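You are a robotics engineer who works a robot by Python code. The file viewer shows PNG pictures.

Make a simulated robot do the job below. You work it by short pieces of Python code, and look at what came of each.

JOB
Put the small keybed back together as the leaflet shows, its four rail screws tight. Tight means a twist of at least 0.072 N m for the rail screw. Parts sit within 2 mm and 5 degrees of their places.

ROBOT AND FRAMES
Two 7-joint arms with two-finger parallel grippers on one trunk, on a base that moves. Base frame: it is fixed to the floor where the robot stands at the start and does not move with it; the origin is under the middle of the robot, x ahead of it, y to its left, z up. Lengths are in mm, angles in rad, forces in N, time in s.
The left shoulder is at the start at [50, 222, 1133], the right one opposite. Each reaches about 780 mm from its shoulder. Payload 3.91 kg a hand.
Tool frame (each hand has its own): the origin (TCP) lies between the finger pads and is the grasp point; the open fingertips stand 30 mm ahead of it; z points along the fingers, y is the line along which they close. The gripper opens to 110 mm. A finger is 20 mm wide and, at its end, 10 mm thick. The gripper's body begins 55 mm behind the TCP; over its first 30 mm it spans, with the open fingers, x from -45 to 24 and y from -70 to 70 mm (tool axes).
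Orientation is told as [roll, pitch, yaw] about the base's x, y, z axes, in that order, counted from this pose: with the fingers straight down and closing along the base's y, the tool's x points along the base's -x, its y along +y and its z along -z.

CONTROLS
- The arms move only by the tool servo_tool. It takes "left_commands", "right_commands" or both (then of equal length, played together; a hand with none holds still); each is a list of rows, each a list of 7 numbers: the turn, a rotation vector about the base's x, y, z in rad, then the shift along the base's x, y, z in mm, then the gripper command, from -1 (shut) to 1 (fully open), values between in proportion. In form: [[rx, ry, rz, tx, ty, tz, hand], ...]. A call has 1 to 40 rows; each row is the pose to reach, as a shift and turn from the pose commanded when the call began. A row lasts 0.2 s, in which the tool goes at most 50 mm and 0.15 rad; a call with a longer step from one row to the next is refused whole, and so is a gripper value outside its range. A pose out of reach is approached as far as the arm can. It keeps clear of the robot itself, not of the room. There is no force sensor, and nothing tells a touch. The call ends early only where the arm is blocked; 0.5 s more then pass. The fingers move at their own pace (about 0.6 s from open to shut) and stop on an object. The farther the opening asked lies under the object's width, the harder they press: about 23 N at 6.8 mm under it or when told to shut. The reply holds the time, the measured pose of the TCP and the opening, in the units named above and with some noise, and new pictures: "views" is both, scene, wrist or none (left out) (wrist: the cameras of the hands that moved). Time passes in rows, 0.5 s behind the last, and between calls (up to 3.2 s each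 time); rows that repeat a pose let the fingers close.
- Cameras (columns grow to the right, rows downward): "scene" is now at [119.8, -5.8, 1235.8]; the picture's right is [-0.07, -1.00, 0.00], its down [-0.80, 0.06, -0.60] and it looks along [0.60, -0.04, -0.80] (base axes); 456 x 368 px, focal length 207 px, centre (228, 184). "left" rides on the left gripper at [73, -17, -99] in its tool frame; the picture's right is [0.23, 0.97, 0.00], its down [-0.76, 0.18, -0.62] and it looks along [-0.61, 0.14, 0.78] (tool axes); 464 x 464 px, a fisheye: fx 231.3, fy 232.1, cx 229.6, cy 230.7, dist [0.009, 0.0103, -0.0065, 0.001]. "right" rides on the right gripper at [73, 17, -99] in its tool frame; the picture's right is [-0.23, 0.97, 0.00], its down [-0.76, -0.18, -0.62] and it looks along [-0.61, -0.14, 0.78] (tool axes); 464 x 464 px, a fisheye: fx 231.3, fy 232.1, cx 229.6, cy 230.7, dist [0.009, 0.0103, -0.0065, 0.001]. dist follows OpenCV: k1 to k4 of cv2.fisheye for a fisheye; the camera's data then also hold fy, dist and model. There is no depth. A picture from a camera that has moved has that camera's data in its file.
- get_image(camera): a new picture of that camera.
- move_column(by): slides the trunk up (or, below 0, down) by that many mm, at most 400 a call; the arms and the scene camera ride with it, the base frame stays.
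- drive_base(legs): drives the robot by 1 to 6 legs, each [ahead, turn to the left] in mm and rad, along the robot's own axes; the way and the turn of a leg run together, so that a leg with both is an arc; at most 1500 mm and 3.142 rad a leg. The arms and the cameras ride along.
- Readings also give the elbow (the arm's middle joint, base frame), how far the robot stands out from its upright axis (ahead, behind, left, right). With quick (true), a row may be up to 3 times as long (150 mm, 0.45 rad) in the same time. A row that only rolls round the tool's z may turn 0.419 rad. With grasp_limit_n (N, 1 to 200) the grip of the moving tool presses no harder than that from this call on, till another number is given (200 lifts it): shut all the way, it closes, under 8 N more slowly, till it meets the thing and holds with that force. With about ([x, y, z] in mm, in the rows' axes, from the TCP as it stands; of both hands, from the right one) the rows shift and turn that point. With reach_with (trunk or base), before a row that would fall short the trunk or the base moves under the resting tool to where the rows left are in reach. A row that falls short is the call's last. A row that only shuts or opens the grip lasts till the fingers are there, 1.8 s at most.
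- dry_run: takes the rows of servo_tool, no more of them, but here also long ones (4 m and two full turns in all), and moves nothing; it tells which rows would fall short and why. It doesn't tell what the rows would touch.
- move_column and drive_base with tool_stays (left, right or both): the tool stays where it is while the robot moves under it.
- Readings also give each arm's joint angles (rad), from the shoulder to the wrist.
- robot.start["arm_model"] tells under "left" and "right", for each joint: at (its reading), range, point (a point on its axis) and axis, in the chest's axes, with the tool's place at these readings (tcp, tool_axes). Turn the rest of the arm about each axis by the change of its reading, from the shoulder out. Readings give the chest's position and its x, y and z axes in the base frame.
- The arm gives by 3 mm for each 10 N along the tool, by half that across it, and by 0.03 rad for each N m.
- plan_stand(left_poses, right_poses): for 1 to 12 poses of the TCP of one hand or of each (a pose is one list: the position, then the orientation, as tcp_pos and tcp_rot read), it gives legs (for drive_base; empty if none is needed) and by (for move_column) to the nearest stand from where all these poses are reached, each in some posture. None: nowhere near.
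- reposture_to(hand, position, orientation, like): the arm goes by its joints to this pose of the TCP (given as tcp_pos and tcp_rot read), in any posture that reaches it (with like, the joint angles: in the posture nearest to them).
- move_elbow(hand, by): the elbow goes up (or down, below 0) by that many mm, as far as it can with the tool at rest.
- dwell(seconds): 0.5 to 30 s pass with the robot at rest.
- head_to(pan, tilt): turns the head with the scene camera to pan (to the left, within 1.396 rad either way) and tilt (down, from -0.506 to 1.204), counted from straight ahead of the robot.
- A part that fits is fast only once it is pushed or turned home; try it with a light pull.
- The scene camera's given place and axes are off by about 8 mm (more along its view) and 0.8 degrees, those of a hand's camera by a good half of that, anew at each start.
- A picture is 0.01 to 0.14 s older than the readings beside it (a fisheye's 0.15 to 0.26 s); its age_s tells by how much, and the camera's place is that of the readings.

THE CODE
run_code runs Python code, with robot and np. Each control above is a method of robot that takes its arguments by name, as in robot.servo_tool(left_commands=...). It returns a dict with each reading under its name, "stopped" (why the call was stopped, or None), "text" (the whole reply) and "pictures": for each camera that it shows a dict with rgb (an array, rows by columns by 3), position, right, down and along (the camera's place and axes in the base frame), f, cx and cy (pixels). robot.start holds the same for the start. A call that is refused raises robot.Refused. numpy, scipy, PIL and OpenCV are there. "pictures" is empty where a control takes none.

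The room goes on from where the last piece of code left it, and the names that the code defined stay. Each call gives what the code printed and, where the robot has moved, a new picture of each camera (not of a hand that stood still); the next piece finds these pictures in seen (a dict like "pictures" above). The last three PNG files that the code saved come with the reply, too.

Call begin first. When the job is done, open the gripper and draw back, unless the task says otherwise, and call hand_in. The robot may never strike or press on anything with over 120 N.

Request:
begin()

```text
The code runs in /workdir/runs/start0.
time_s: 0.0
left_tcp_pos: [399.4, 61.8, 1126.6]
left_tcp_rot: [0.001, 0.001, 0.001]
left_width: 109.9
left_joint angles: [1.974, 0.421, -1.468, 1.656, -1.173, 1.794, -1.84]
left_elbow: [307.5, 325.3, 1245.9]
right_tcp_pos: [383.0, -238.9, 1116.2]
right_tcp_rot: [-0.001, 0.0, 0.0]
right_width: 109.9
right_joint angles: [-0.387, 2.421, 0.628, 1.89, -0.813, 1.403, -2.454]
right_elbow: [152.1, -409.8, 1340.7]
trunk travel left (down, up): [-375.0, 107.0]
robot x, y, heading: [1.8, -0.8, 0.001]
stands out: [444.0, 293.0, 385.0, 484.0]
chest position: [0.2, -0.8, 1132.7]
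chest axes: [[1.0, 0.0, 0.0], [0.0, 1.0, 0.0], [0.0, 0.0, 1.0]]
head pan, tilt: [-0.073, 0.932]
at 0 s; pictures: scene, right, left
```

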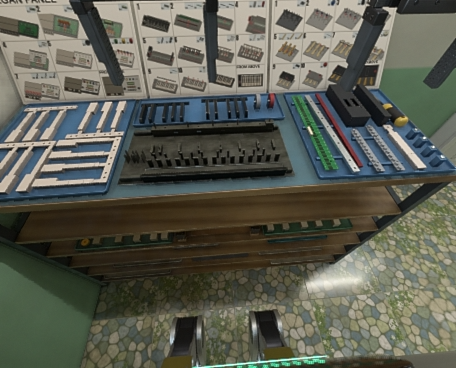

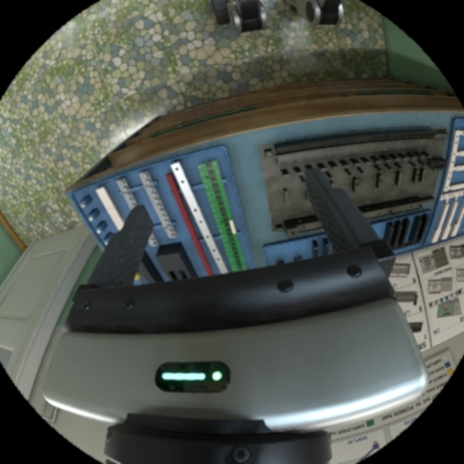

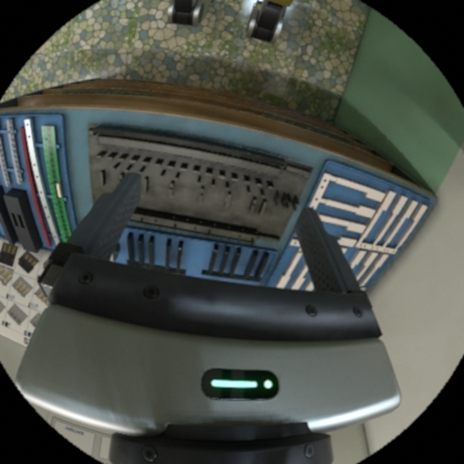

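```python
import cv2, os, time, json
from PIL import Image
print(os.getcwd())
print({k:(v if k not in('pictures','text') else None) for k,v in robot.start.items()})
for k,p in robot.start['pictures'].items():
    print(k,{a:b for a,b in p.items() if a!='rgb'})
def save(img,name,scale=1,crop=None):
    if isinstance(img,dict): img=img['rgb']
    img=np.asarray(img)
    if crop is not None:
        x0,y0,x1,y1=crop; img=img[y0:y1,x0:x1]
    if scale!=1: img=cv2.resize(img,None,fx=scale,fy=scale,interpolation=cv2.INTER_CUBIC)
    Image.fromarray(img.astype(np.uint8)).save(name)
save(robot.start['pictures']['scene'],'s.png',3)
```

```text
/workdir/runs/start0
{'stopped': None, 'text': None, 'time_s': 0.0, 'left_tcp_pos': [399.4, 61.8, 1126.6], 'left_tcp_rot': [0.001, 0.001, 0.001], 'left_width': 109.9, 'left_joint angles': [1.974, 0.421, -1.468, 1.656, -1.173, 1.794, -1.84], 'left_elbow': [307.5, 325.3, 1245.9], 'right_tcp_pos': [383.0, -238.9, 1116.2], 'right_tcp_rot': [-0.001, 0.0, 0.0], 'right_width': 109.9, 'right_joint angles': [-0.387, 2.421, 0.628, 1.89, -0.813, 1.403, -2.454], 'right_elbow': [152.1, -409.8, 1340.7], 'trunk travel left (down, up)': [-375.0, 107.0], 'robot x, y, heading': [1.8, -0.8, 0.001], 'stands out': [444.0, 293.0, 385.0, 484.0], 'chest position': [0.2, -0.8, 1132.7], 'chest axes': [[1.0, 0.0, 0.0], [0.0, 1.0, 0.0], [0.0, 0.0, 1.0]], 'head pan, tilt': [-0.073, 0.932], 'pictures': None, 'arm_model': {'left': {'at': [1.97362, 0.42028, -1.468, 1.65562, -1.17286, 1.79437, -1.83993], 'range': [[-1.15192, 2.96706], [-0.40143, 2.56563], [-2.56563, 2.56563], [0.03491, 2.51327], [-2.86234, 2.86234], [-2.00713, 2.00713], [-3.00197, 3.00197]], 'point': [[50.0, 157.8, 0.0], [50.0, 222.2, 0.0], [125.0, 258.7, 31.9], [306.6, 325.5, 111.6], [348.0, 245.5, 139.6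], [399.0, 61.5, 183.1], [399.1, 61.5, 128.1]], 'axis': [[0.0, -1.0, 0.0], [-0.3919, 0.0, 0.92], [-0.8399, -0.408, -0.3578], [0.4284, -0.0937, -0.8987], [-0.2608, 0.9395, -0.2222], [0.9636, 0.2675, 0.0002], [-0.0004, 0.0005, 1.0]], 'slides': [False, False, False, False, False, False, False], 'tcp': [399.1, 61.4, -6.9], 'tool_axes': [[-1.0, -0.0018, -0.0004], [-0.0018, 1.0, -0.0005], [0.0004, -0.0005, -1.0]]}, 'right': {'at': [-0.38764, 2.42025, 0.62814, 1.89019, -0.81402, 1.40237, -2.45323], 'range': [[-1.15192, 2.96706], [-0.40143, 2.56563], [-2.56563, 2.56563], [0.03491, 2.51327], [-2.86234, 2.86234], [-2.00713, 2.00713], [-3.00197, 3.00197]], 'point': [[50.0, -157.8, 0.0], [50.0, -222.2, 0.0], [75.3, -281.2, 62.1], [152.4, -410.0, 208.0], [233.6, -362.0, 206.1], [382.7, -239.4, 173.3], [382.7, -239.4, 118.3]], 'axis': [[0.0, -1.0, 0.0], [-0.9258, 0.0, 0.3779], [0.2838, -0.6604, 0.6952], [-0.3421, 0.6076, 0.7168], [0.7614, 0.6263, -0.1675], [-0.6352, 0.7723, 0.0], [0.0001, 0.0, -1.0]], 'slides': [False, False, False, False, False, False, False], 'tcp': [382.7, -239.4, -16.7], 'tool_axes': [[-1.0, 0.0, -0.0001], [0.0, 1.0, 0.0], [0.0001, 0.0, -1.0]]}}}
scene {'position': array([ 119.8,   -5.8, 1235.8]), 'right': array([-0.0725, -0.9974,  0.    ]), 'down': array([-0.8003,  0.0582, -0.5968]), 'along': array([ 0.5952, -0.0433, -0.8024]), 'f': 206.6, 'cx': 228.0, 'cy': 184.0, 'age_s': 0.049}
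right {'position': array([ 310.3, -223.6, 1216.6]), 'right': array([0.2279, 0.9737, 0.0024]), 'down': array([ 0.7626, -0.18  ,  0.6215]), 'along': array([ 0.6056, -0.1398, -0.7835]), 'f': 231.3, 'cx': 229.6, 'cy': 230.7, 'fy': 232.1, 'dist': array([ 0.009 ,  0.0103, -0.0065,  0.001 ]), 'model': 'fisheye', 'age_s': 0.215}
left {'position': array([ 327.4,   42.8, 1224.3]), 'right': array([-2.291e-01,  9.734e-01, -9.000e-04]), 'down': array([0.7617, 0.1799, 0.6225]), 'along': array([ 0.606 ,  0.142 , -0.7826]), 'f': 231.3, 'cx': 229.6, 'cy': 230.7, 'fy': 232.1, 'dist': array([ 0.009 ,  0.0103, -0.0065,  0.001 ]), 'model': 'fisheye', 'age_s': 0.188}
at 0 s; pictures: s.png
```

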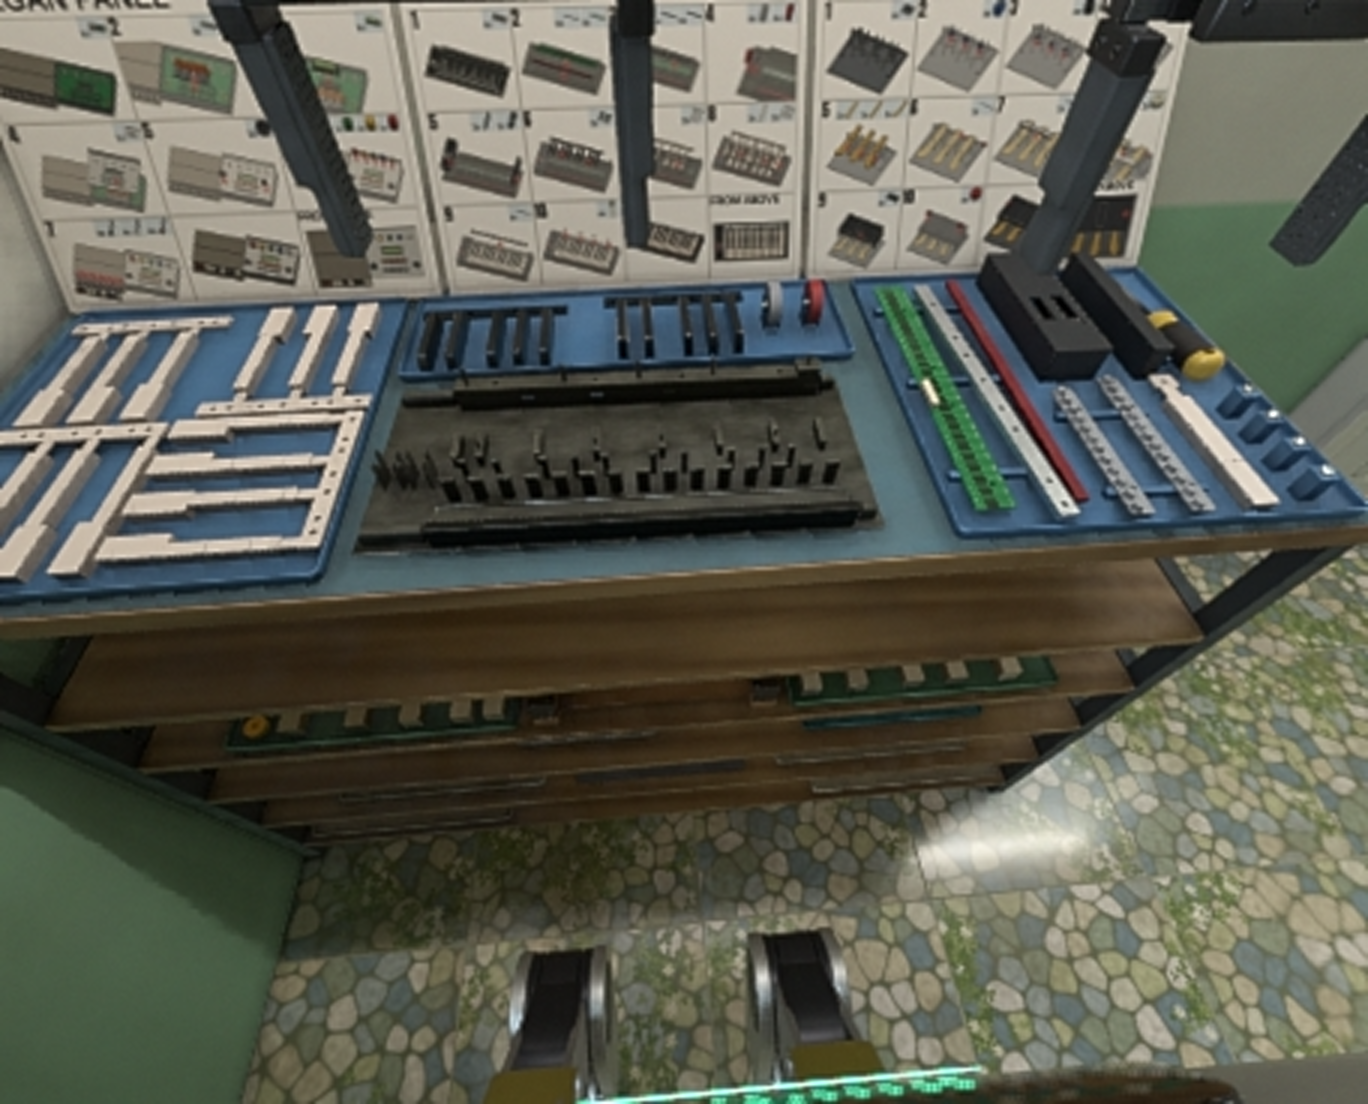

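```python
from scipy.spatial.transform import Rotation as Rot
np.set_printoptions(precision=2,suppress=True,linewidth=160)
R0=np.diag([-1.,1,-1])
def rpy2R(r): return Rot.from_euler('xyz',r).as_matrix()@R0
def R2rpy(R): return Rot.from_matrix(R@R0.T).as_euler('xyz')
def camR(p):
    M=np.array([p['right'],p['down'],p['along']],float).T
    u,s,vt=np.linalg.svd(M); return u@vt
def ray(p,uv):
    uv=np.atleast_2d(np.array(uv,float))
    x=(uv[:,0]-p['cx'])/p['f']; y=(uv[:,1]-p['cy'])/p.get('fy',p['f'])
    if p.get('model')=='fisheye':
        td=np.hypot(x,y); k=p['dist']; t=td.copy()
        for _ in range(10):
            t=td/(1+k[0]*t**2+k[1]*t**4+k[2]*t**6+k[3]*t**8)
        s=np.sin(t)/np.maximum(td,1e-9)
        d=np.c_[x*s,y*s,np.cos(t)]
    else:
        d=np.c_[x,y,np.ones_like(x)]; d/=np.linalg.norm(d,axis=1)[:,None]
    return (d@camR(p).T).squeeze()
def proj(p,P):
    P=np.array(P,float); sh=P.shape[:-1]; P=P.reshape(-1,3)
    c=(P-p['position'])@camR(p)
    if p.get('model')=='fisheye':
        r=np.hypot(c[:,0],c[:,1]); t=np.arctan2(r,c[:,2]); k=p['dist']
        td=t*(1+k[0]*t**2+k[1]*t**4+k[2]*t**6+k[3]*t**8); s=td/np.maximum(r,1e-9)
        uv=np.c_[c[:,0]*s*p['f']+p['cx'],c[:,1]*s*p['fy']+p['cy']]
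    else:
        z=np.maximum(c[:,2],1e-3)
        uv=np.c_[c[:,0]/z*p['f']+p['cx'],c[:,1]/z*p['f']+p['cy']]
    return uv.reshape(sh+(2,))
def tri(obs):
    A=np.zeros((3,3)); b=np.zeros(3)
    for p,uv in obs:
        d=ray(p,uv); M=np.eye(3)-np.outer(d,d); A+=M; b+=M@p['position']
    X=np.linalg.solve(A,b)
    return X,[float(np.round(np.linalg.norm(proj(p,X)-uv),1)) for p,uv in obs]
def onz(p,uv,z):
    d=np.atleast_2d(ray(p,uv)); t=(z-p['position'][2])/d[:,2]
    return (p['position']+d*t[:,None]).squeeze()
P0=robot.start['pictures']
print(tri([(P0['scene'],(355/3,551/3)),(P0['left'],(309,168))]))
print(tri([(P0['scene'],(885/3,527/3)),(P0['left'],(89,128)),(P0['right'],(261,147))]))
r=robot.head_to(pan=0,tilt=0.4)
save(r['pictures']['scene'],'s.png',3)
```

```text
(array([455.94, 242.69, 811.59]), [3.5, 3.9])
(array([ 449.54, -201.29,  819.59]), [2.4, 4.4, 2.8])
at 1 s; pictures: scene, s.png
```

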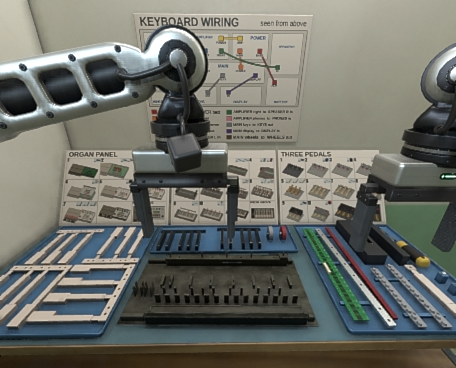

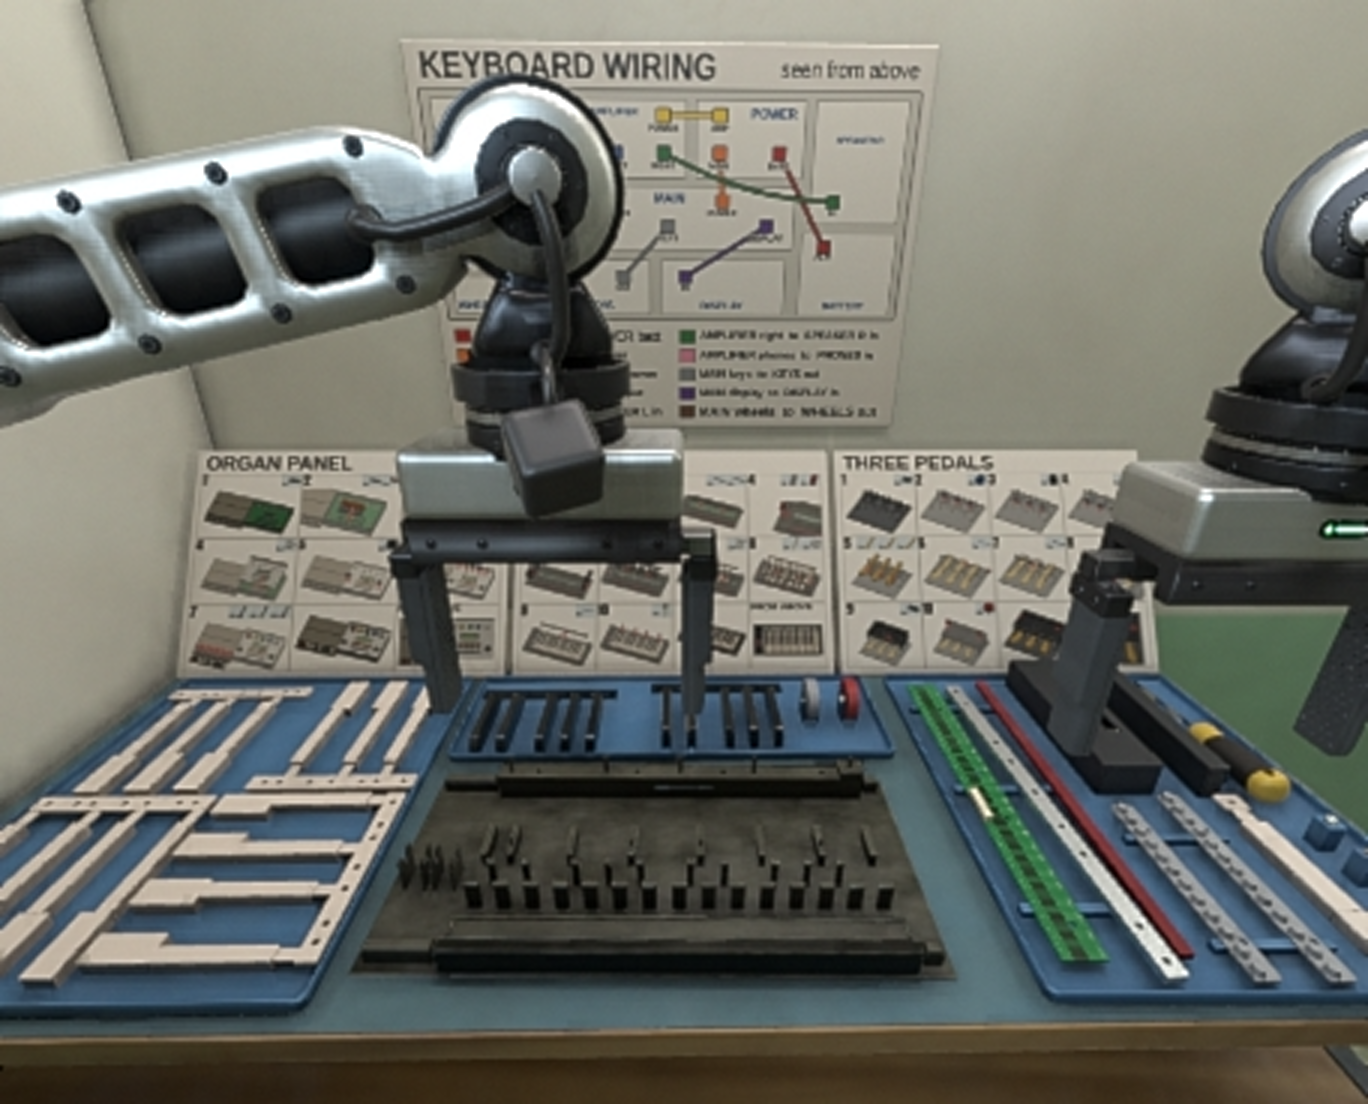

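```python
S1=r['pictures']['scene']
for n,uv in dict(leafL=(512,677),leafR=(835,675),chFL=(352,972),chFR=(957,980),chBL=(470,765),chBR=(868,765),tabF=(680,1035),trayR=(1050,998),trayRB=(888,678),trayRBR=(1168,678),trayL=(305,1008),trayLB=(175,678)).items():
    print(n,onz(S1,np.array(uv)/3,815))
print(tri([(S1,(835/3,675/3)),(P0['scene'],(806/3,278/3))]))
print(ray(S1,(835/3,450/3)),S1['position'],P0['scene']['position'])
print(robot.servo_tool.__doc__)
print([a for a in dir(robot) if not a.startswith('_')])
```

```text
leafL [834.   226.63 815.  ]
leafR [ 838.17 -201.69  815.  ]
chFL [448.66 248.47 815.  ]
chFR [ 442.3  -202.78  815.  ]
chBL [668.85 229.82 815.  ]
chBR [ 668.37 -198.93  815.  ]
tabF [405.69   2.33 815.  ]
trayR [ 429.54 -264.78  815.  ]
trayRB [ 831.16 -270.06  815.  ]
trayRBR [ 830.76 -639.52  815.  ]
trayL [423.36 269.47 815.  ]
trayLB [832.19 670.66 815.  ]
(array([ 761.6 , -183.75,  866.34]), [1.2, 1.2])
[ 0.95 -0.23 -0.23] [ 142.3   -0.1 1285.6] [ 119.8   -5.8 1235.8]
None
['Refused', 'start']
at 1 s; pictures: none, as the robot has not moved
```

```python
ST={}; CMD={}; GR={'left':1.0,'right':1.0}; LOG=[]
def upd(r):
    for k,v in r.items():
        if k not in('pictures','text'): ST[k]=v
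    return r
def meas(h): return np.array(ST[h+'_tcp_pos'],float),rpy2R(ST[h+'_tcp_rot'])
def sync(h): CMD[h]=meas(h)
upd(robot.start); upd(r); sync('left'); sync('right')
def w2g(w): return float(np.clip(w/55.-1,-1,1))
def rows_for(h,wps,step=40,astep=0.13,grip=None):
    p0,Rr0=CMD[h]; p,R=p0,Rr0; rows=[]; g=GR[h]
    for wp in wps:
        q=p if wp[0] is None else np.array(wp[0],float); Q=R if wp[1] is None else wp[1]
        if len(wp)>2 and wp[2] is not None: g=wp[2]
        st=wp[3] if len(wp)>3 else step
        rv=Rot.from_matrix(Q@R.T).as_rotvec()
        n=max(1,int(np.ceil(max(np.linalg.norm(q-p)/st,np.linalg.norm(rv)/astep)-1e-9)))
        for i in range(1,n+1):
            rows.append((p+(q-p)*i/n,Rot.from_rotvec(rv*i/n).as_matrix()@R,g))
        p,R=q,Q
    return rows
def enc(h,rows):
    p0,Rr0=CMD[h]
    return [[*map(float,Rot.from_matrix(R@Rr0.T).as_rotvec()),*map(float,p-p0),float(g)] for p,R,g in rows]
def play(h,rows,verbose=True,**kw):
    r=None
    for i in range(0,len(rows),40):
        ch=rows[i:i+40]
        r=upd(robot.servo_tool(**{h+'_commands':enc(h,ch)},**kw))
        GR[h]=ch[-1][2]
        if r['stopped']:
            print('STOPPED',r['stopped']); sync(h); break
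        CMD[h]=(ch[-1][0],ch[-1][1])
    if verbose: show(h)
    return r
def show(h):
    p,R=meas(h); c,C=CMD[h]
    print(h,'t',ST['time_s'],'pos',p,'rpy',np.round(ST[h+'_tcp_rot'],3).tolist(),'w',ST[h+'_width'],'err',p-c,(np.round(Rot.from_matrix(R@C.T).as_rotvec(),3)).tolist())
def move(h,p=None,R=None,g=None,step=40,astep=0.13,**kw):
    if R is not None and np.shape(R)==(3,): R=rpy2R(R)
    return play(h,rows_for(h,[(p,R,g)],step,astep),**kw)
def dry(h,p,R):
    if np.shape(R)==(3,): R=rpy2R(R)
    r=robot.dry_run(**{h+'_commands':enc(h,[(np.array(p,float),R,GR[h])])}); return r['text']
PICS=[]
def pic(c):
    r=robot.get_image(camera=c); p=r['pictures'][c]; p['name']=c; p['st']=dict(ST); PICS.append(p); p['id']=len(PICS)-1; return p
def vcam(p,target,fov=60,size=900,up=(0,0,1),aspect=1):
    a=np.array(target,float)-p['position']; a/=np.linalg.norm(a)
    rt=np.cross(a,up); rt/=np.linalg.norm(rt); dn=np.cross(a,rt)
    f=size/2/np.tan(np.radians(fov/2)); H=int(size/aspect)
    u,v=np.meshgrid(np.arange(size)-size/2,np.arange(H)-H/2)
    D=a*f+u[...,None]*rt+v[...,None]*dn
    uv=proj(p,p['position']+D).astype(np.float32)
    return dict(rgb=cv2.remap(p['rgb'],uv[...,0],uv[...,1],cv2.INTER_CUBIC),position=p['position'],right=rt,down=dn,along=a,f=f,cx=size/2,cy=H/2)
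print(dry('left',[560,40,1080],[0,-0.7,0]))
r=move('left',[560,40,1080],[0,-0.7,0])
print(r['text'])
L1=pic('left'); save(vcam(L1,[800,20,900],100,1100),'a.png')
```

```text
every row is in reach
left t 3.1 pos [ 561.5   37.7 1082.5] rpy [0.0, -0.702, -0.002] w 109.9 err [ 1.5 -2.3  2.5] [-0.0, -0.002, -0.002]
time_s: 3.1
left_tcp_pos: [561.5, 37.7, 1082.5]
left_tcp_rot: [0.0, -0.702, -0.002]
left_width: 109.9
left_joint angles: [1.881, 0.342, -1.665, 1.583, -1.95, 1.358, -1.843]
left_elbow: [323.1, 304.8, 1220.7]
right_tcp_pos: [382.8, -238.6, 1116.3]
right_tcp_rot: [-0.001, 0.0, 0.0]
right_width: 109.9
right_joint angles: [-0.387, 2.421, 0.628, 1.89, -0.813, 1.403, -2.454]
right_elbow: [152.1, -409.8, 1340.7]
left joints allow a turn about the tool's z of: [1.222, -5.411]
trunk travel left (down, up): [-375.0, 107.0]
robot x, y, heading: [1.8, -0.8, 0.001]
stands out: [588.0, 293.0, 363.0, 484.0]
chest position: [-0.0, -0.6, 1132.7]
chest axes: [[1.0, 0.0, 0.0002], [0.0, 1.0, -0.0002], [-0.0002, 0.0002, 1.0]]
head pan, tilt: [-0.002, 0.398]
at 3 s; pictures: scene, left, a.png
```

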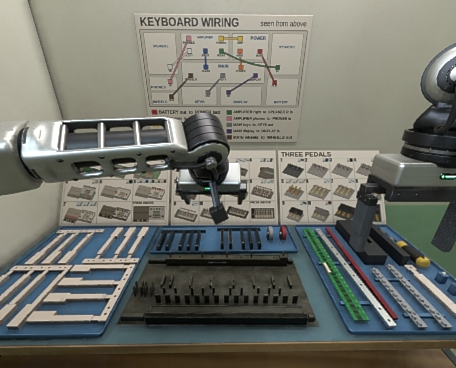

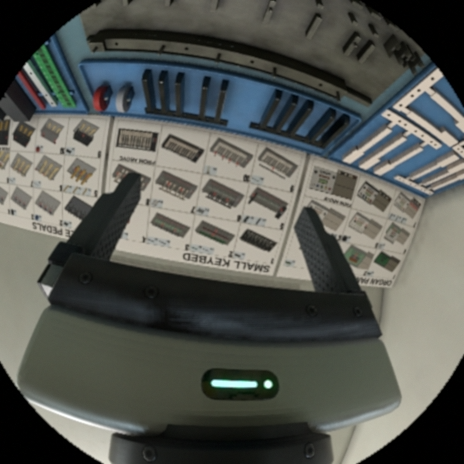

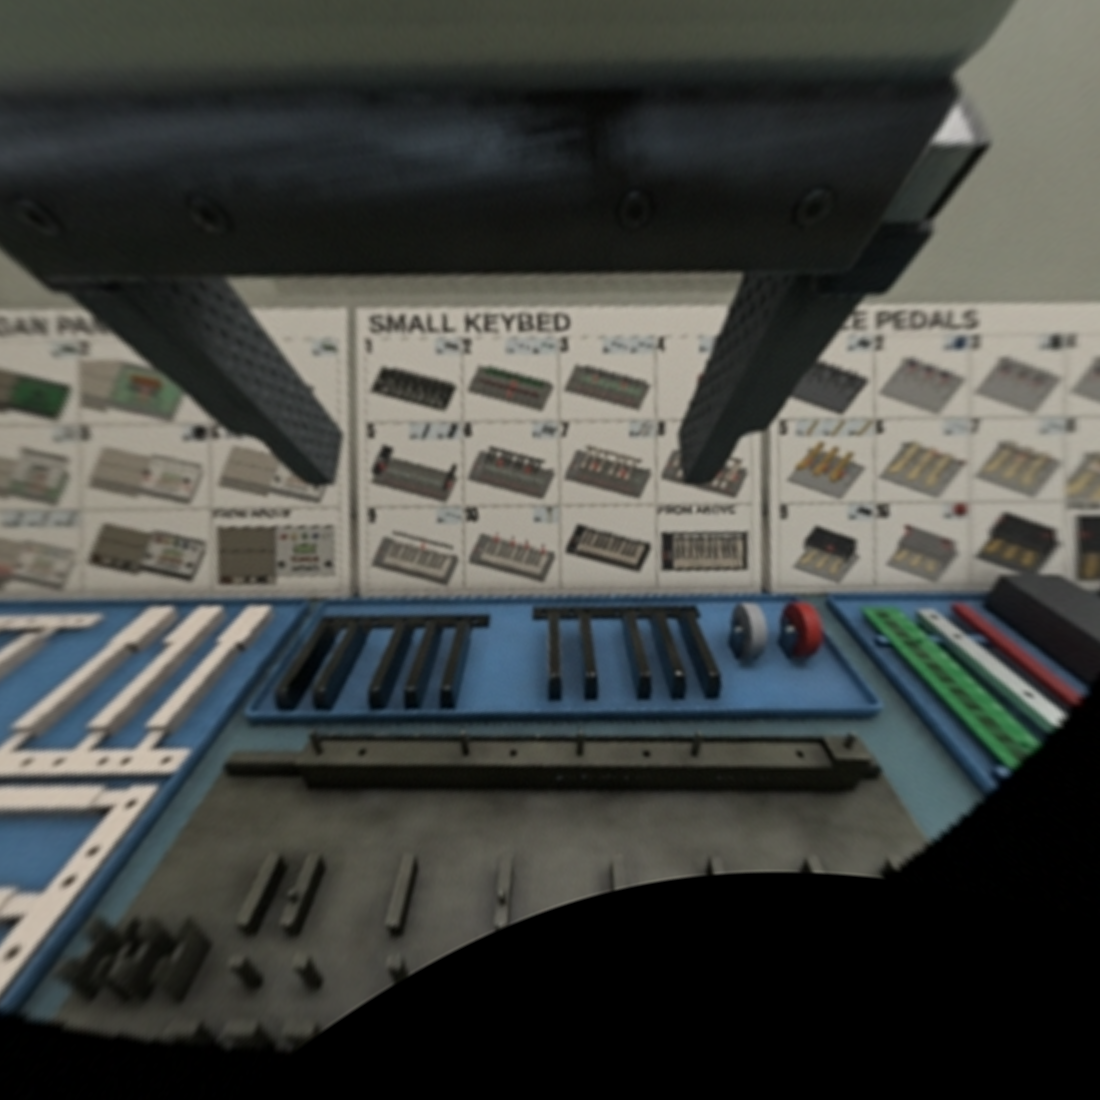

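```python
V=vcam(L1,[800,20,900],100,1100)
print(V['position'])
print('TR',tri([(V,(762,305)),(S1,(829/3,450/3))]))
print('BR',tri([(V,(762,593)),(S1,(833/3,675/3))]))
print('BL',tri([(V,(358,595)),(S1,(512/3,677/3))]))
print('trayFR',tri([(V,(880,712)),(S1,(893/3,755/3))]))
print('trayFL',tri([(V,(248,718)),(S1,(450/3,760/3))]))
print('red',tri([(V,(800,603)),(S1,(850/3,678/3))]))
```

```text
[ 441.2   21.5 1109.4]
TR (array([ 970.99, -197.05, 1087.41]), [1.0, 0.2])
BR (array([ 817.46, -192.99,  834.19]), [4.3, 1.1])
BL (array([869.94, 238.51, 795.44]), [3.6, 1.0])
trayFR (array([ 679.83, -229.57,  822.85]), [4.6, 1.1])
trayFL (array([695.41, 263.77, 801.41]), [3.3, 0.8])
red (array([ 765.36, -198.89,  862.97]), [2.8, 0.7])
at 3 s; pictures: none, as the robot has not moved
```

```python
r=move('left',[560,160,1080]); robot.dwell(seconds=0.5); L2=pic('left')
r=move('left',[560,-60,1080]); upd(robot.dwell(seconds=0.5)); show('left'); L3=pic('left')
V2=vcam(L2,L2['position']+[400,0,-200],110,1100); V3=vcam(L3,L3['position']+[400,0,-200],110,1100)
save(V2,'a.png'); save(V3,'b.png')
print(L3.keys(), robot.get_image(camera='left').keys())
```

```text
left t 4.1 pos [ 558.5  160.9 1078.6] rpy [0.0, -0.701, -0.005] w 109.9 err [-1.5  0.9 -1.4] [-0.0, -0.001, -0.005]
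left t 6.2 pos [ 558.8  -58.6 1076.2] rpy [0.004, -0.699, -0.001] w 109.9 err [-1.2  1.4 -3.8] [0.003, 0.001, 0.002]
left t 6.7 pos [ 558.9  -58.2 1076. ] rpy [0.001, -0.702, -0.002] w 109.9 err [-1.1  1.8 -4. ] [0.001, -0.002, -0.001]
dict_keys(['position', 'right', 'down', 'along', 'f', 'cx', 'cy', 'fy', 'dist', 'model', 'age_s', 'rgb', 'name', 'st', 'id']) dict_keys(['stopped', 'text', 'taken', 'pictures'])
at 7 s; pictures: scene, left, a.png, b.png
```

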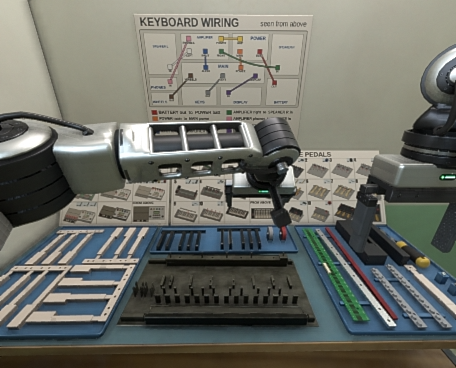

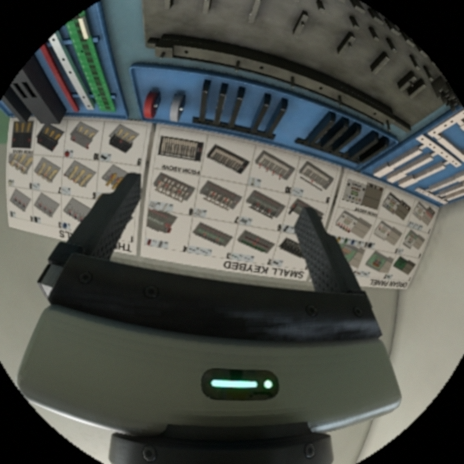

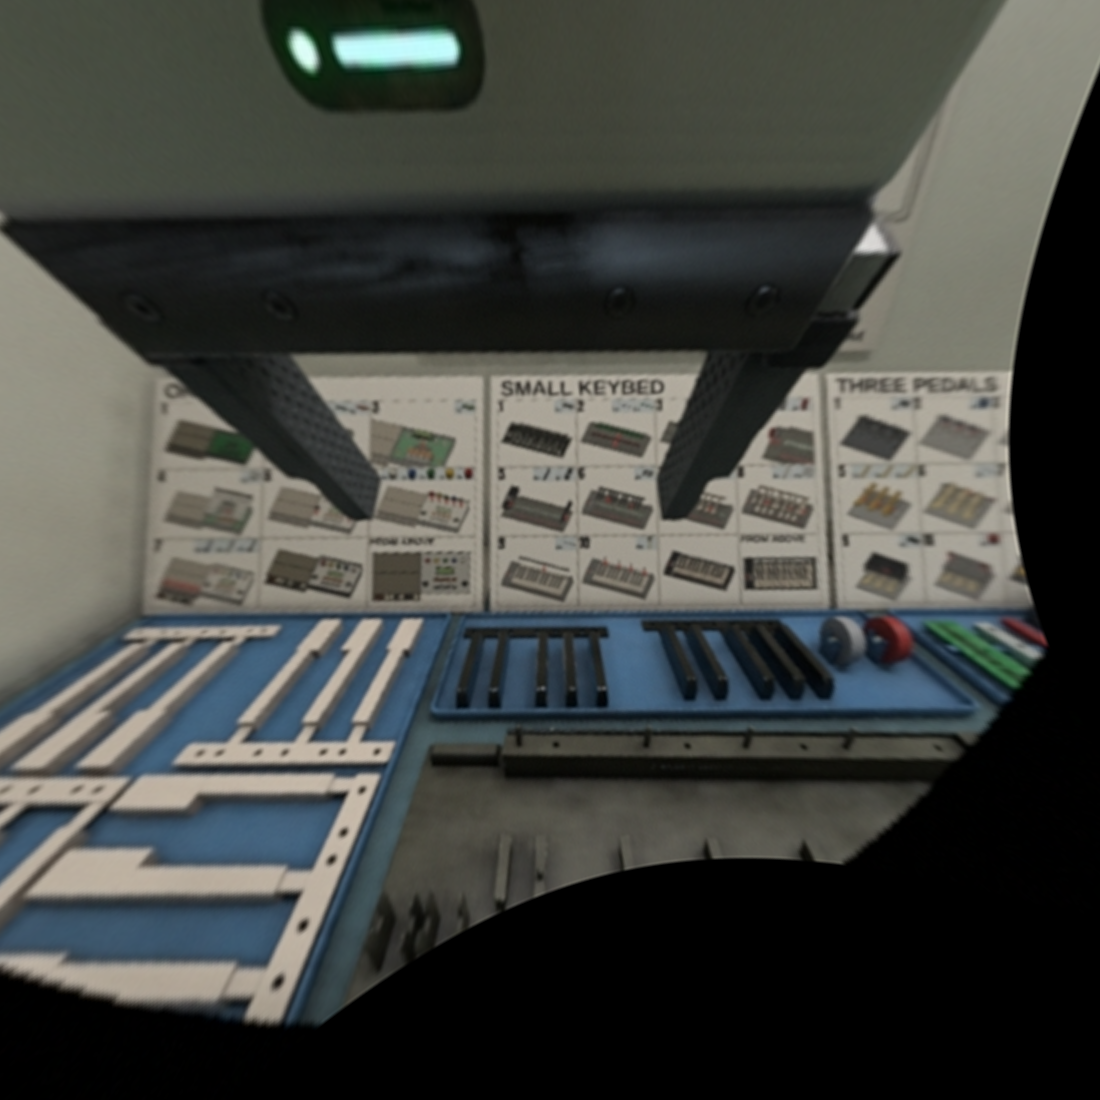

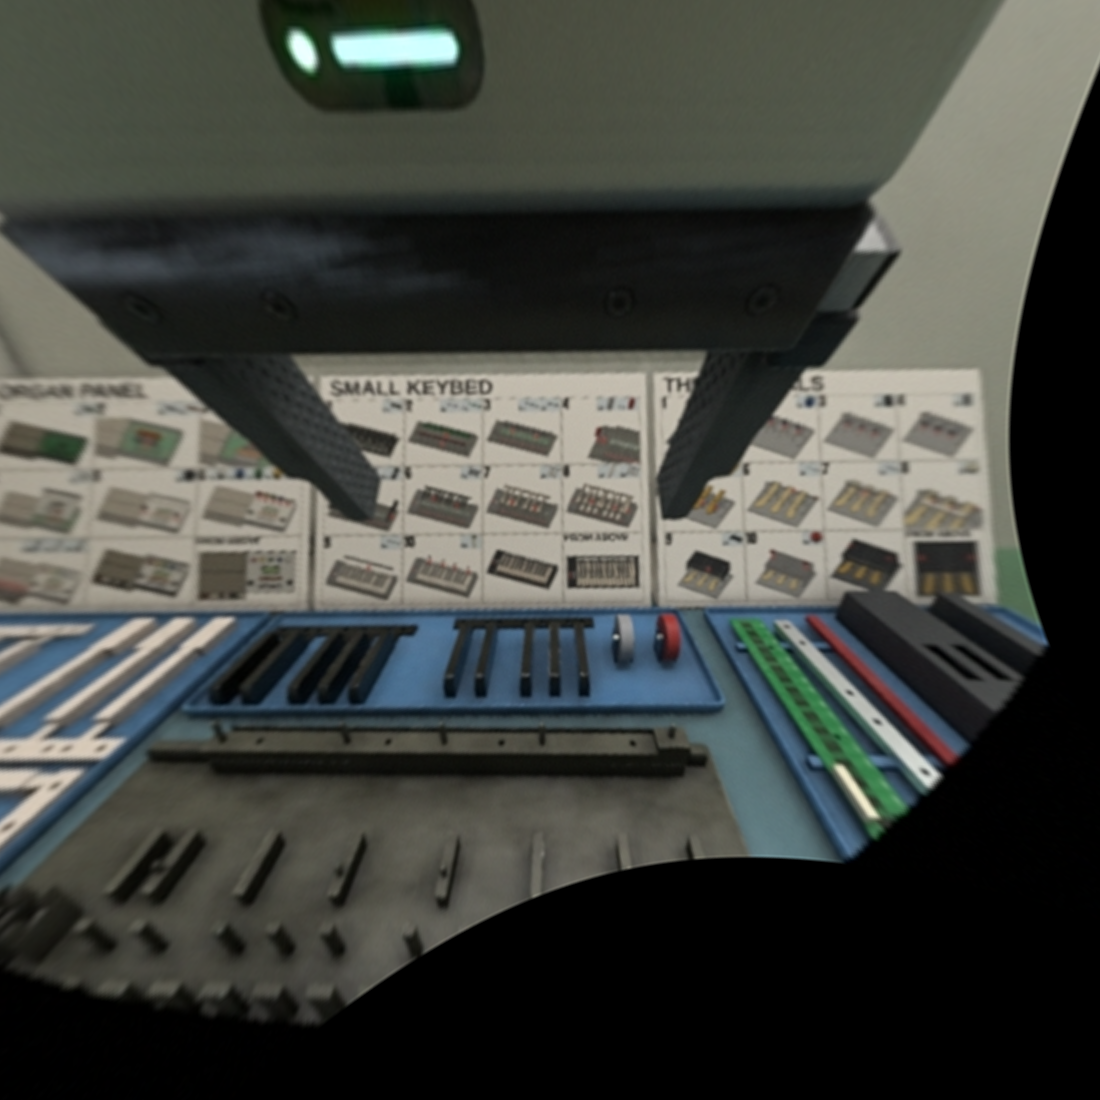

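```python
for n,a,b in [('TL',(490,376),(320,375)),('TR',(822,374),(647,373)),('BL',(490,610),(316,609)),('BR',(829,607),(651,604)),('hole',(556,744),(259,741)),('trayFL',(433,713),(187,711)),('trayFR',(974,709),(724,707)),('redtop',(886,617),(668,614)),('pin',(749,731),(443,727))]:
    print(n,tri([(V2,a),(V3,b)]))
print(robot.get_image(camera='left')['text'])
```

```text
TL (array([ 985.85,  221.18, 1085.46]), [0.2, 0.2])
TR (array([ 971.76, -198.27, 1088.3 ]), [0.3, 0.3])
BL (array([841.3 , 219.46, 821.36]), [0.2, 0.2])
BR (array([ 834.5 , -201.12,  832.17]), [0.7, 0.7])
hole (array([630.76, 139.16, 851.4 ]), [0.2, 0.3])
trayFL (array([682.7 , 248.22, 822.81]), [0.0, 0.0])
trayFR (array([ 680.26, -229.29,  830.63]), [0.1, 0.1])
redtop (array([ 757.51, -195.38,  873.46]), [0.6, 0.6])
pin (array([629.54,   0.66, 867.5 ]), [0.7, 0.7])
taken
at 7 s; pictures: none, as the robot has not moved
```

```python
r=move('left',[540,100,1080])
r=robot.head_to(pan=0,tilt=1.2); save(r['pictures']['scene'],'a.png',2)
r=upd(robot.drive_base(legs=[[130,0]])); print(r['text']); sync('left'); sync('right')
save(r['pictures']['scene'],'b.png',2)
```

```text
left t 8.1 pos [ 537.6  100.2 1080.6] rpy [0.0, -0.702, -0.004] w 109.9 err [-2.4  0.2  0.6] [-0.0, -0.002, -0.004]
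time_s: 15.3
left_tcp_pos: [650.0, 102.2, 1080.7]
left_tcp_rot: [-0.001, -0.702, 0.002]
left_width: 109.9
left_joint angles: [1.895, 0.565, -1.67, 1.798, -1.957, 1.358, -1.852]
left_elbow: [409.4, 367.2, 1216.5]
right_tcp_pos: [494.4, -237.0, 1115.5]
right_tcp_rot: [0.0, -0.001, 0.004]
right_width: 109.9
right_joint angles: [-0.389, 2.419, 0.627, 1.892, -0.815, 1.4, -2.452]
right_elbow: [266.1, -411.4, 1341.9]
trunk travel left (down, up): [-376.0, 107.0]
robot x, y, heading: [112.9, 1.0, 0.007]
stands out: [565.0, 293.0, 424.0, 484.0]
chest position: [109.4, 0.5, 1134.3]
chest axes: [[1.0, 0.0031, 0.0], [-0.0031, 1.0, 0.0], [0.0, 0.0, 1.0]]
head pan, tilt: [-0.002, 1.199]
stopped in leg 1: the robot was blocked (the scanner: something stands in the base's way); the commanded pose is now the measured one
at 15 s; pictures: scene, right, left, a.png, b.png
```

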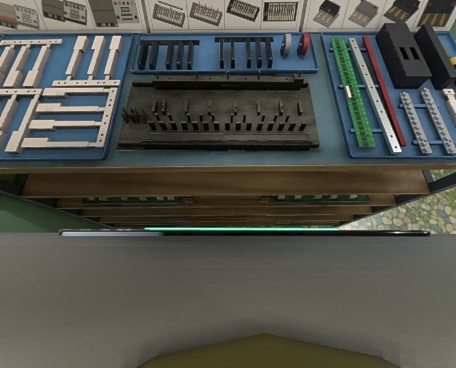

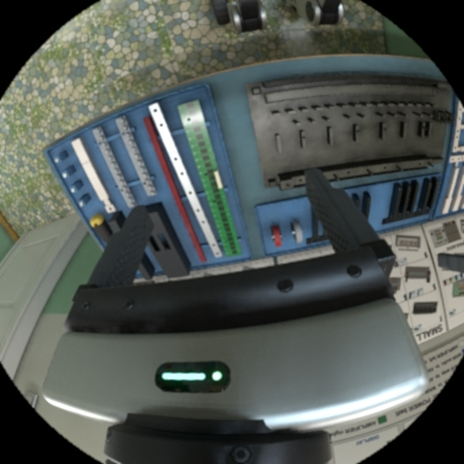

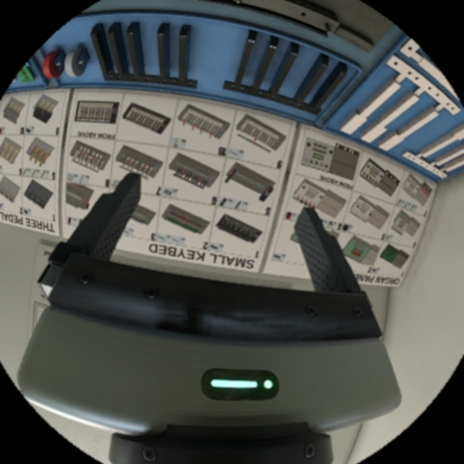

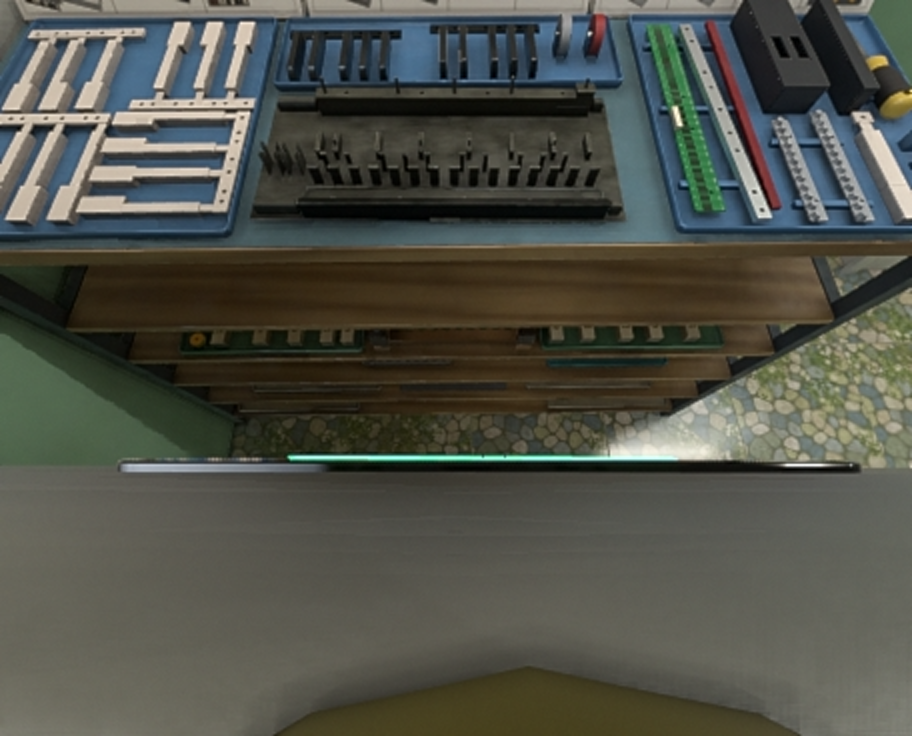

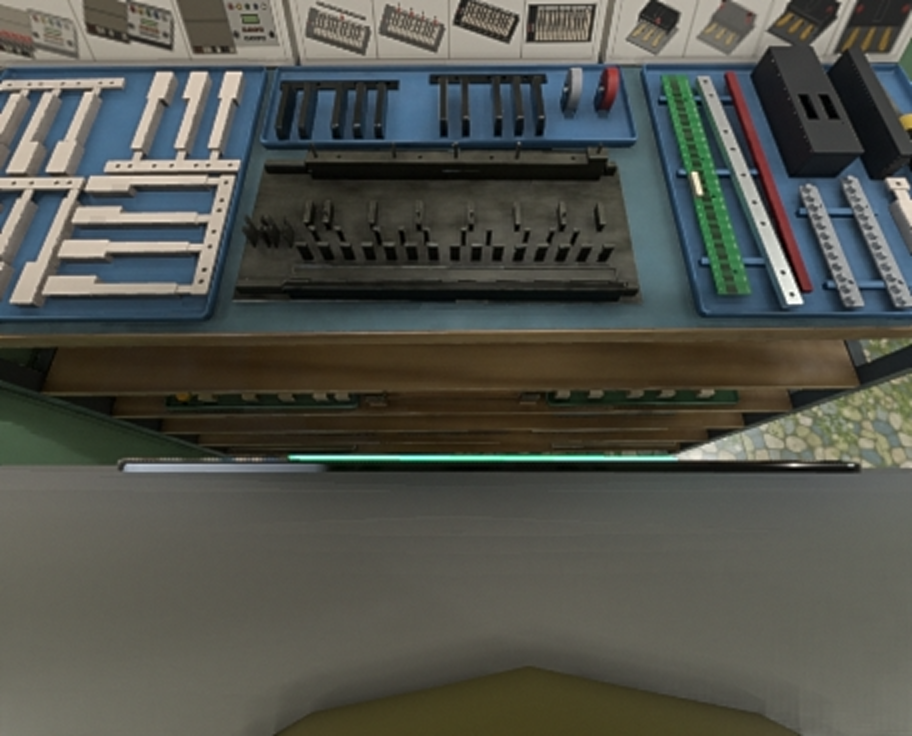

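```python
LO=np.array([839.,220,825]); LS=np.array([-0.018,-1,0.0]); LS/=np.linalg.norm(LS); LT=np.array([141.,0,260]); LT-=LS*(LT@LS); LT/=np.linalg.norm(LT); LN=np.cross(LS,LT)
print(LN)
def ortho(p,O,U,Vv,w,h,s):
    u,v=np.meshgrid(np.arange(int(w*s))/s,np.arange(int(h*s))/s)
    uv=proj(p,np.array(O,float)+u[...,None]*np.array(U,float)+v[...,None]*np.array(Vv,float)).astype(np.float32)
    return cv2.remap(p['rgb'],uv[...,0],uv[...,1],cv2.INTER_CUBIC)
def leaf(p,s0,t1,w,h,sc): return ortho(p,LO+LS*s0+LT*t1,LS,-LT,w,h,sc)
CAMT={'left':np.array([73,-17,-99.]),'right':np.array([73,17,-99.])}
def leafpose(h,s,t,d,pitch,yaw=0):
    R=rpy2R([0,pitch,yaw]); cam=LO+LS*s+LT*t+LN*d
    p=cam-R@CAMT[h]
    tips=[p+R@np.array([x,y,30]) for x in(-10,10) for y in(-65,65)]
    return p,R,min((q-LO)@LN for q in tips)
for s in (55,160):
  for t in (45,130,215):
    for d in (160,180,200):
        p,R,c=leafpose('left',s,t-20,d,-1.0)
        w=p-R[:,2]*190
        print(s,t,d,p,round(c),round(np.linalg.norm(w-[160,222,1134])))
```

```text
[-0.88  0.02  0.48]
55 45 160 [832.04 184.33 931.18] 24 523
55 45 180 [814.46 184.64 940.71] 44 504
55 45 200 [796.88 184.96 950.25] 64 485
55 130 160 [ 872.55  183.6  1005.9 ] 24 555
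55 130 180 [ 854.97  183.91 1015.44] 44 537
55 130 200 [ 837.39  184.23 1024.97] 64 519
55 215 160 [ 913.06  182.87 1080.63] 24 597
55 215 180 [ 895.48  183.18 1090.16] 44 580
55 215 200 [ 877.9   183.5  1099.69] 64 564
160 45 160 [830.15  79.34 931.18] 24 539
160 45 180 [812.57  79.66 940.71] 44 521
160 45 200 [794.99  79.98 950.25] 64 502
160 130 160 [ 870.66   78.61 1005.9 ] 24 570
160 130 180 [ 853.08   78.93 1015.44] 44 552
160 130 200 [ 835.5    79.25 1024.97] 64 535
160 215 160 [ 911.17   77.88 1080.63] 24 611
160 215 180 [ 893.59   78.2  1090.16] 44 594
160 215 200 [ 876.01   78.52 1099.69] 64 578
at 15 s; pictures: none, as the robot has not moved
```

```python
LP={}
def shot(h,n=3):
    upd(robot.dwell(seconds=0.5))
    ps=[pic(h) for _ in range(n)]
    p=ps[-1]; p['rgb']=np.mean([q['rgb'] for q in ps],0).astype(np.uint8) if n>1 else p['rgb']
    for k in('position','right','down','along'): p[k]=np.mean([q[k] for q in ps],0)
    p['raw']=[q['rgb'] for q in ps[:-1]]
    return p
p,R,c=leafpose('left',55,110,200,-1.0); move('left',p,R)
a=pic('left'); b=pic('left'); print(np.abs(a['rgb'].astype(int)-b['rgb']).mean(),a['position'],b['position'])
p,R,c=leafpose('left',55,110,168,-1.0); move('left',p,R)
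LP[5]=shot('left')
save(leaf(LP[5],-20,280,260,280,4.5),'a.png')
```

```text
left t 17.1 pos [ 835.7  185.4 1025.3] rpy [0.008, -0.997, -0.01] w 109.9 err [-1.69  1.17  0.33] [0.004, 0.003, -0.003]
1.8810025886841062 [ 713.1  167.7 1016.7] [ 713.1  167.7 1016.7]
left t 17.7 pos [ 863.6  184.7 1008.2] rpy [0.002, -0.996, -0.011] w 109.9 err [-1.92  0.98 -1.52] [0.001, 0.004, -0.009]
at 18 s; pictures: scene, left, a.png
```

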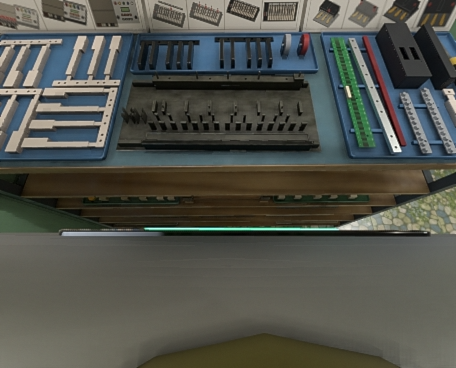

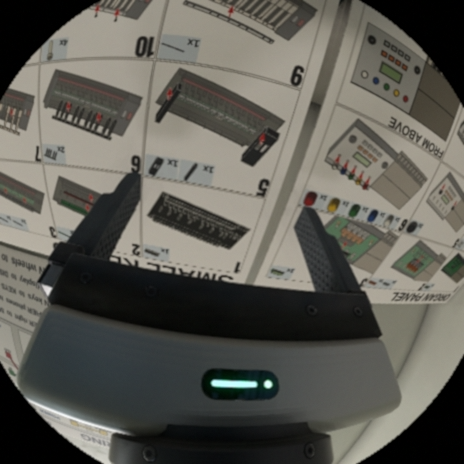

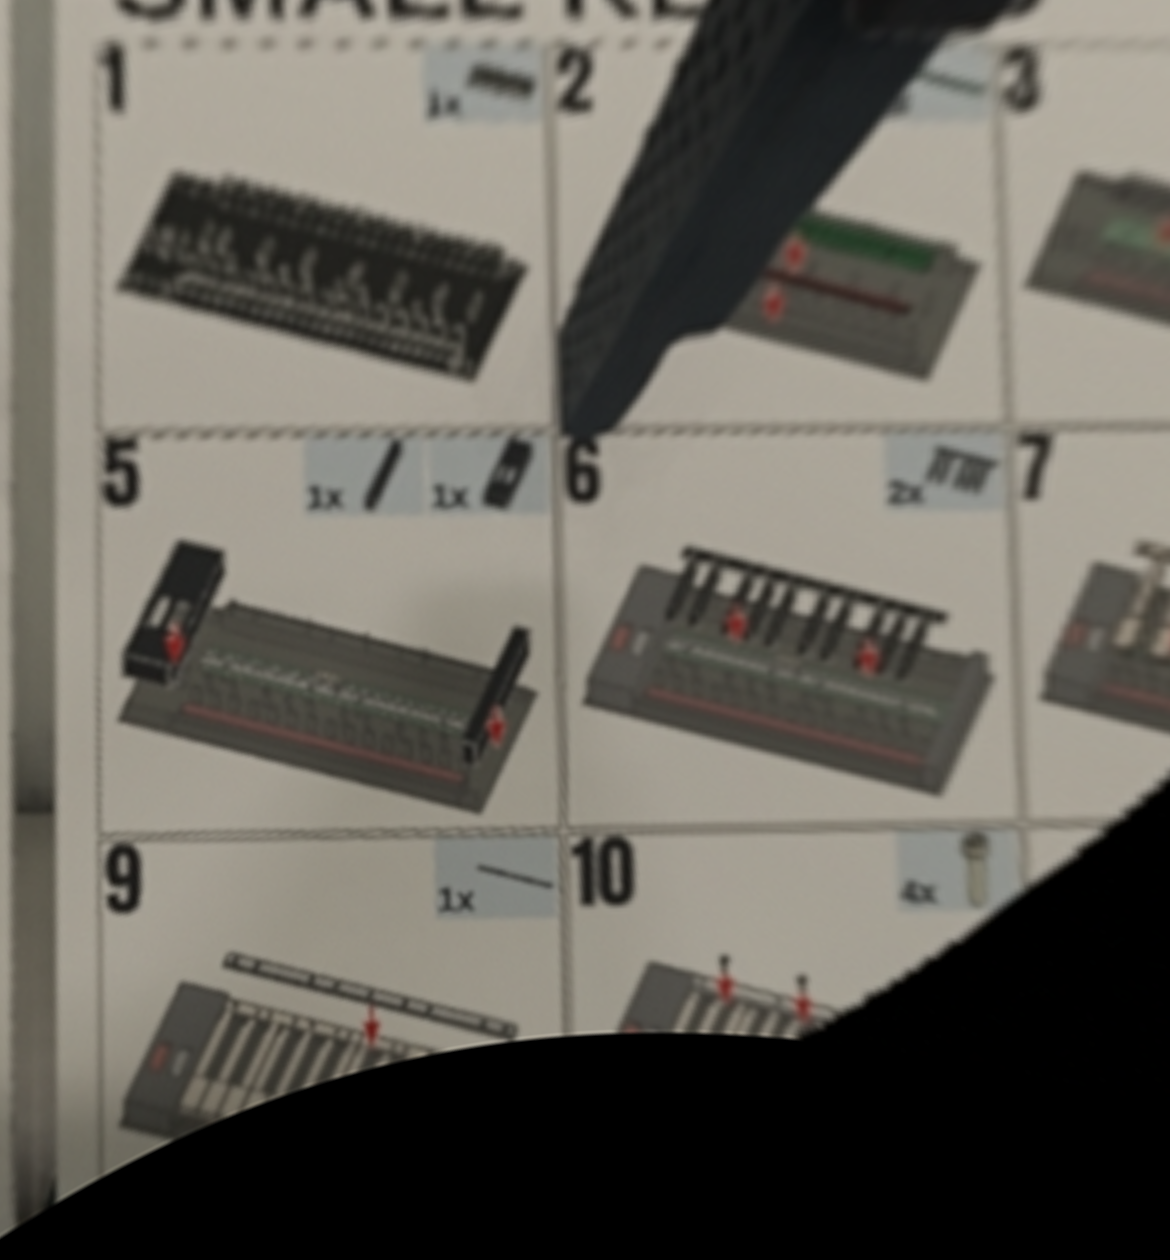

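```python
def enh(img,lo=1,hi=99.5,sharp=1.0,sig=4):
    f=img.astype(np.float32); b=cv2.GaussianBlur(f,(0,0),sig); f=f+sharp*(f-b)
    m=f.max(2)>8 if f.ndim==3 else f>8
    a,c=np.percentile(f[m],[lo,hi]); return np.clip((f-a)/(c-a)*255,0,255).astype(np.uint8)
p,R,c=leafpose('left',160,140,165,-1.0); move('left',p,R); LP[2]=shot('left',5)
save(enh(leaf(LP[2],100,275,130,190,7),sig=6),'a.png')
p,R,c=leafpose('left',265,140,175,-1.0); print(dry('left',p,R)); 
p,R,c=leafpose('left',265,140,170,-1.0,-0.25); print(c,dry('left',p,R)); 
```

```text
left t 19.2 pos [ 879.8   79.9 1033.3] rpy [0.003, -0.996, 0.001] w 109.9 err [-0.76  1.46 -1.36] [0.002, 0.004, 0.004]
left hand would fall short: row 1 (row 1: the arm is stretched; short by 55.0 mm and 0.0 rad; no clear posture reaches the last pose from here; it does with the base 100.0 mm ahead and 0.0 to the left; with reach_with the robot looks for a place from which the rows are in reach)
22.259142373343302 left hand would fall short: row 1 (row 1: the arm is stretched; short by 80.0 mm and 0.157 rad; no clear posture reaches the last pose from here; it does with the base 100.0 mm ahead and 0.0 to the left; with reach_with the robot looks for a place from which the rows are in reach)
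at 20 s; pictures: scene, left, a.png
```

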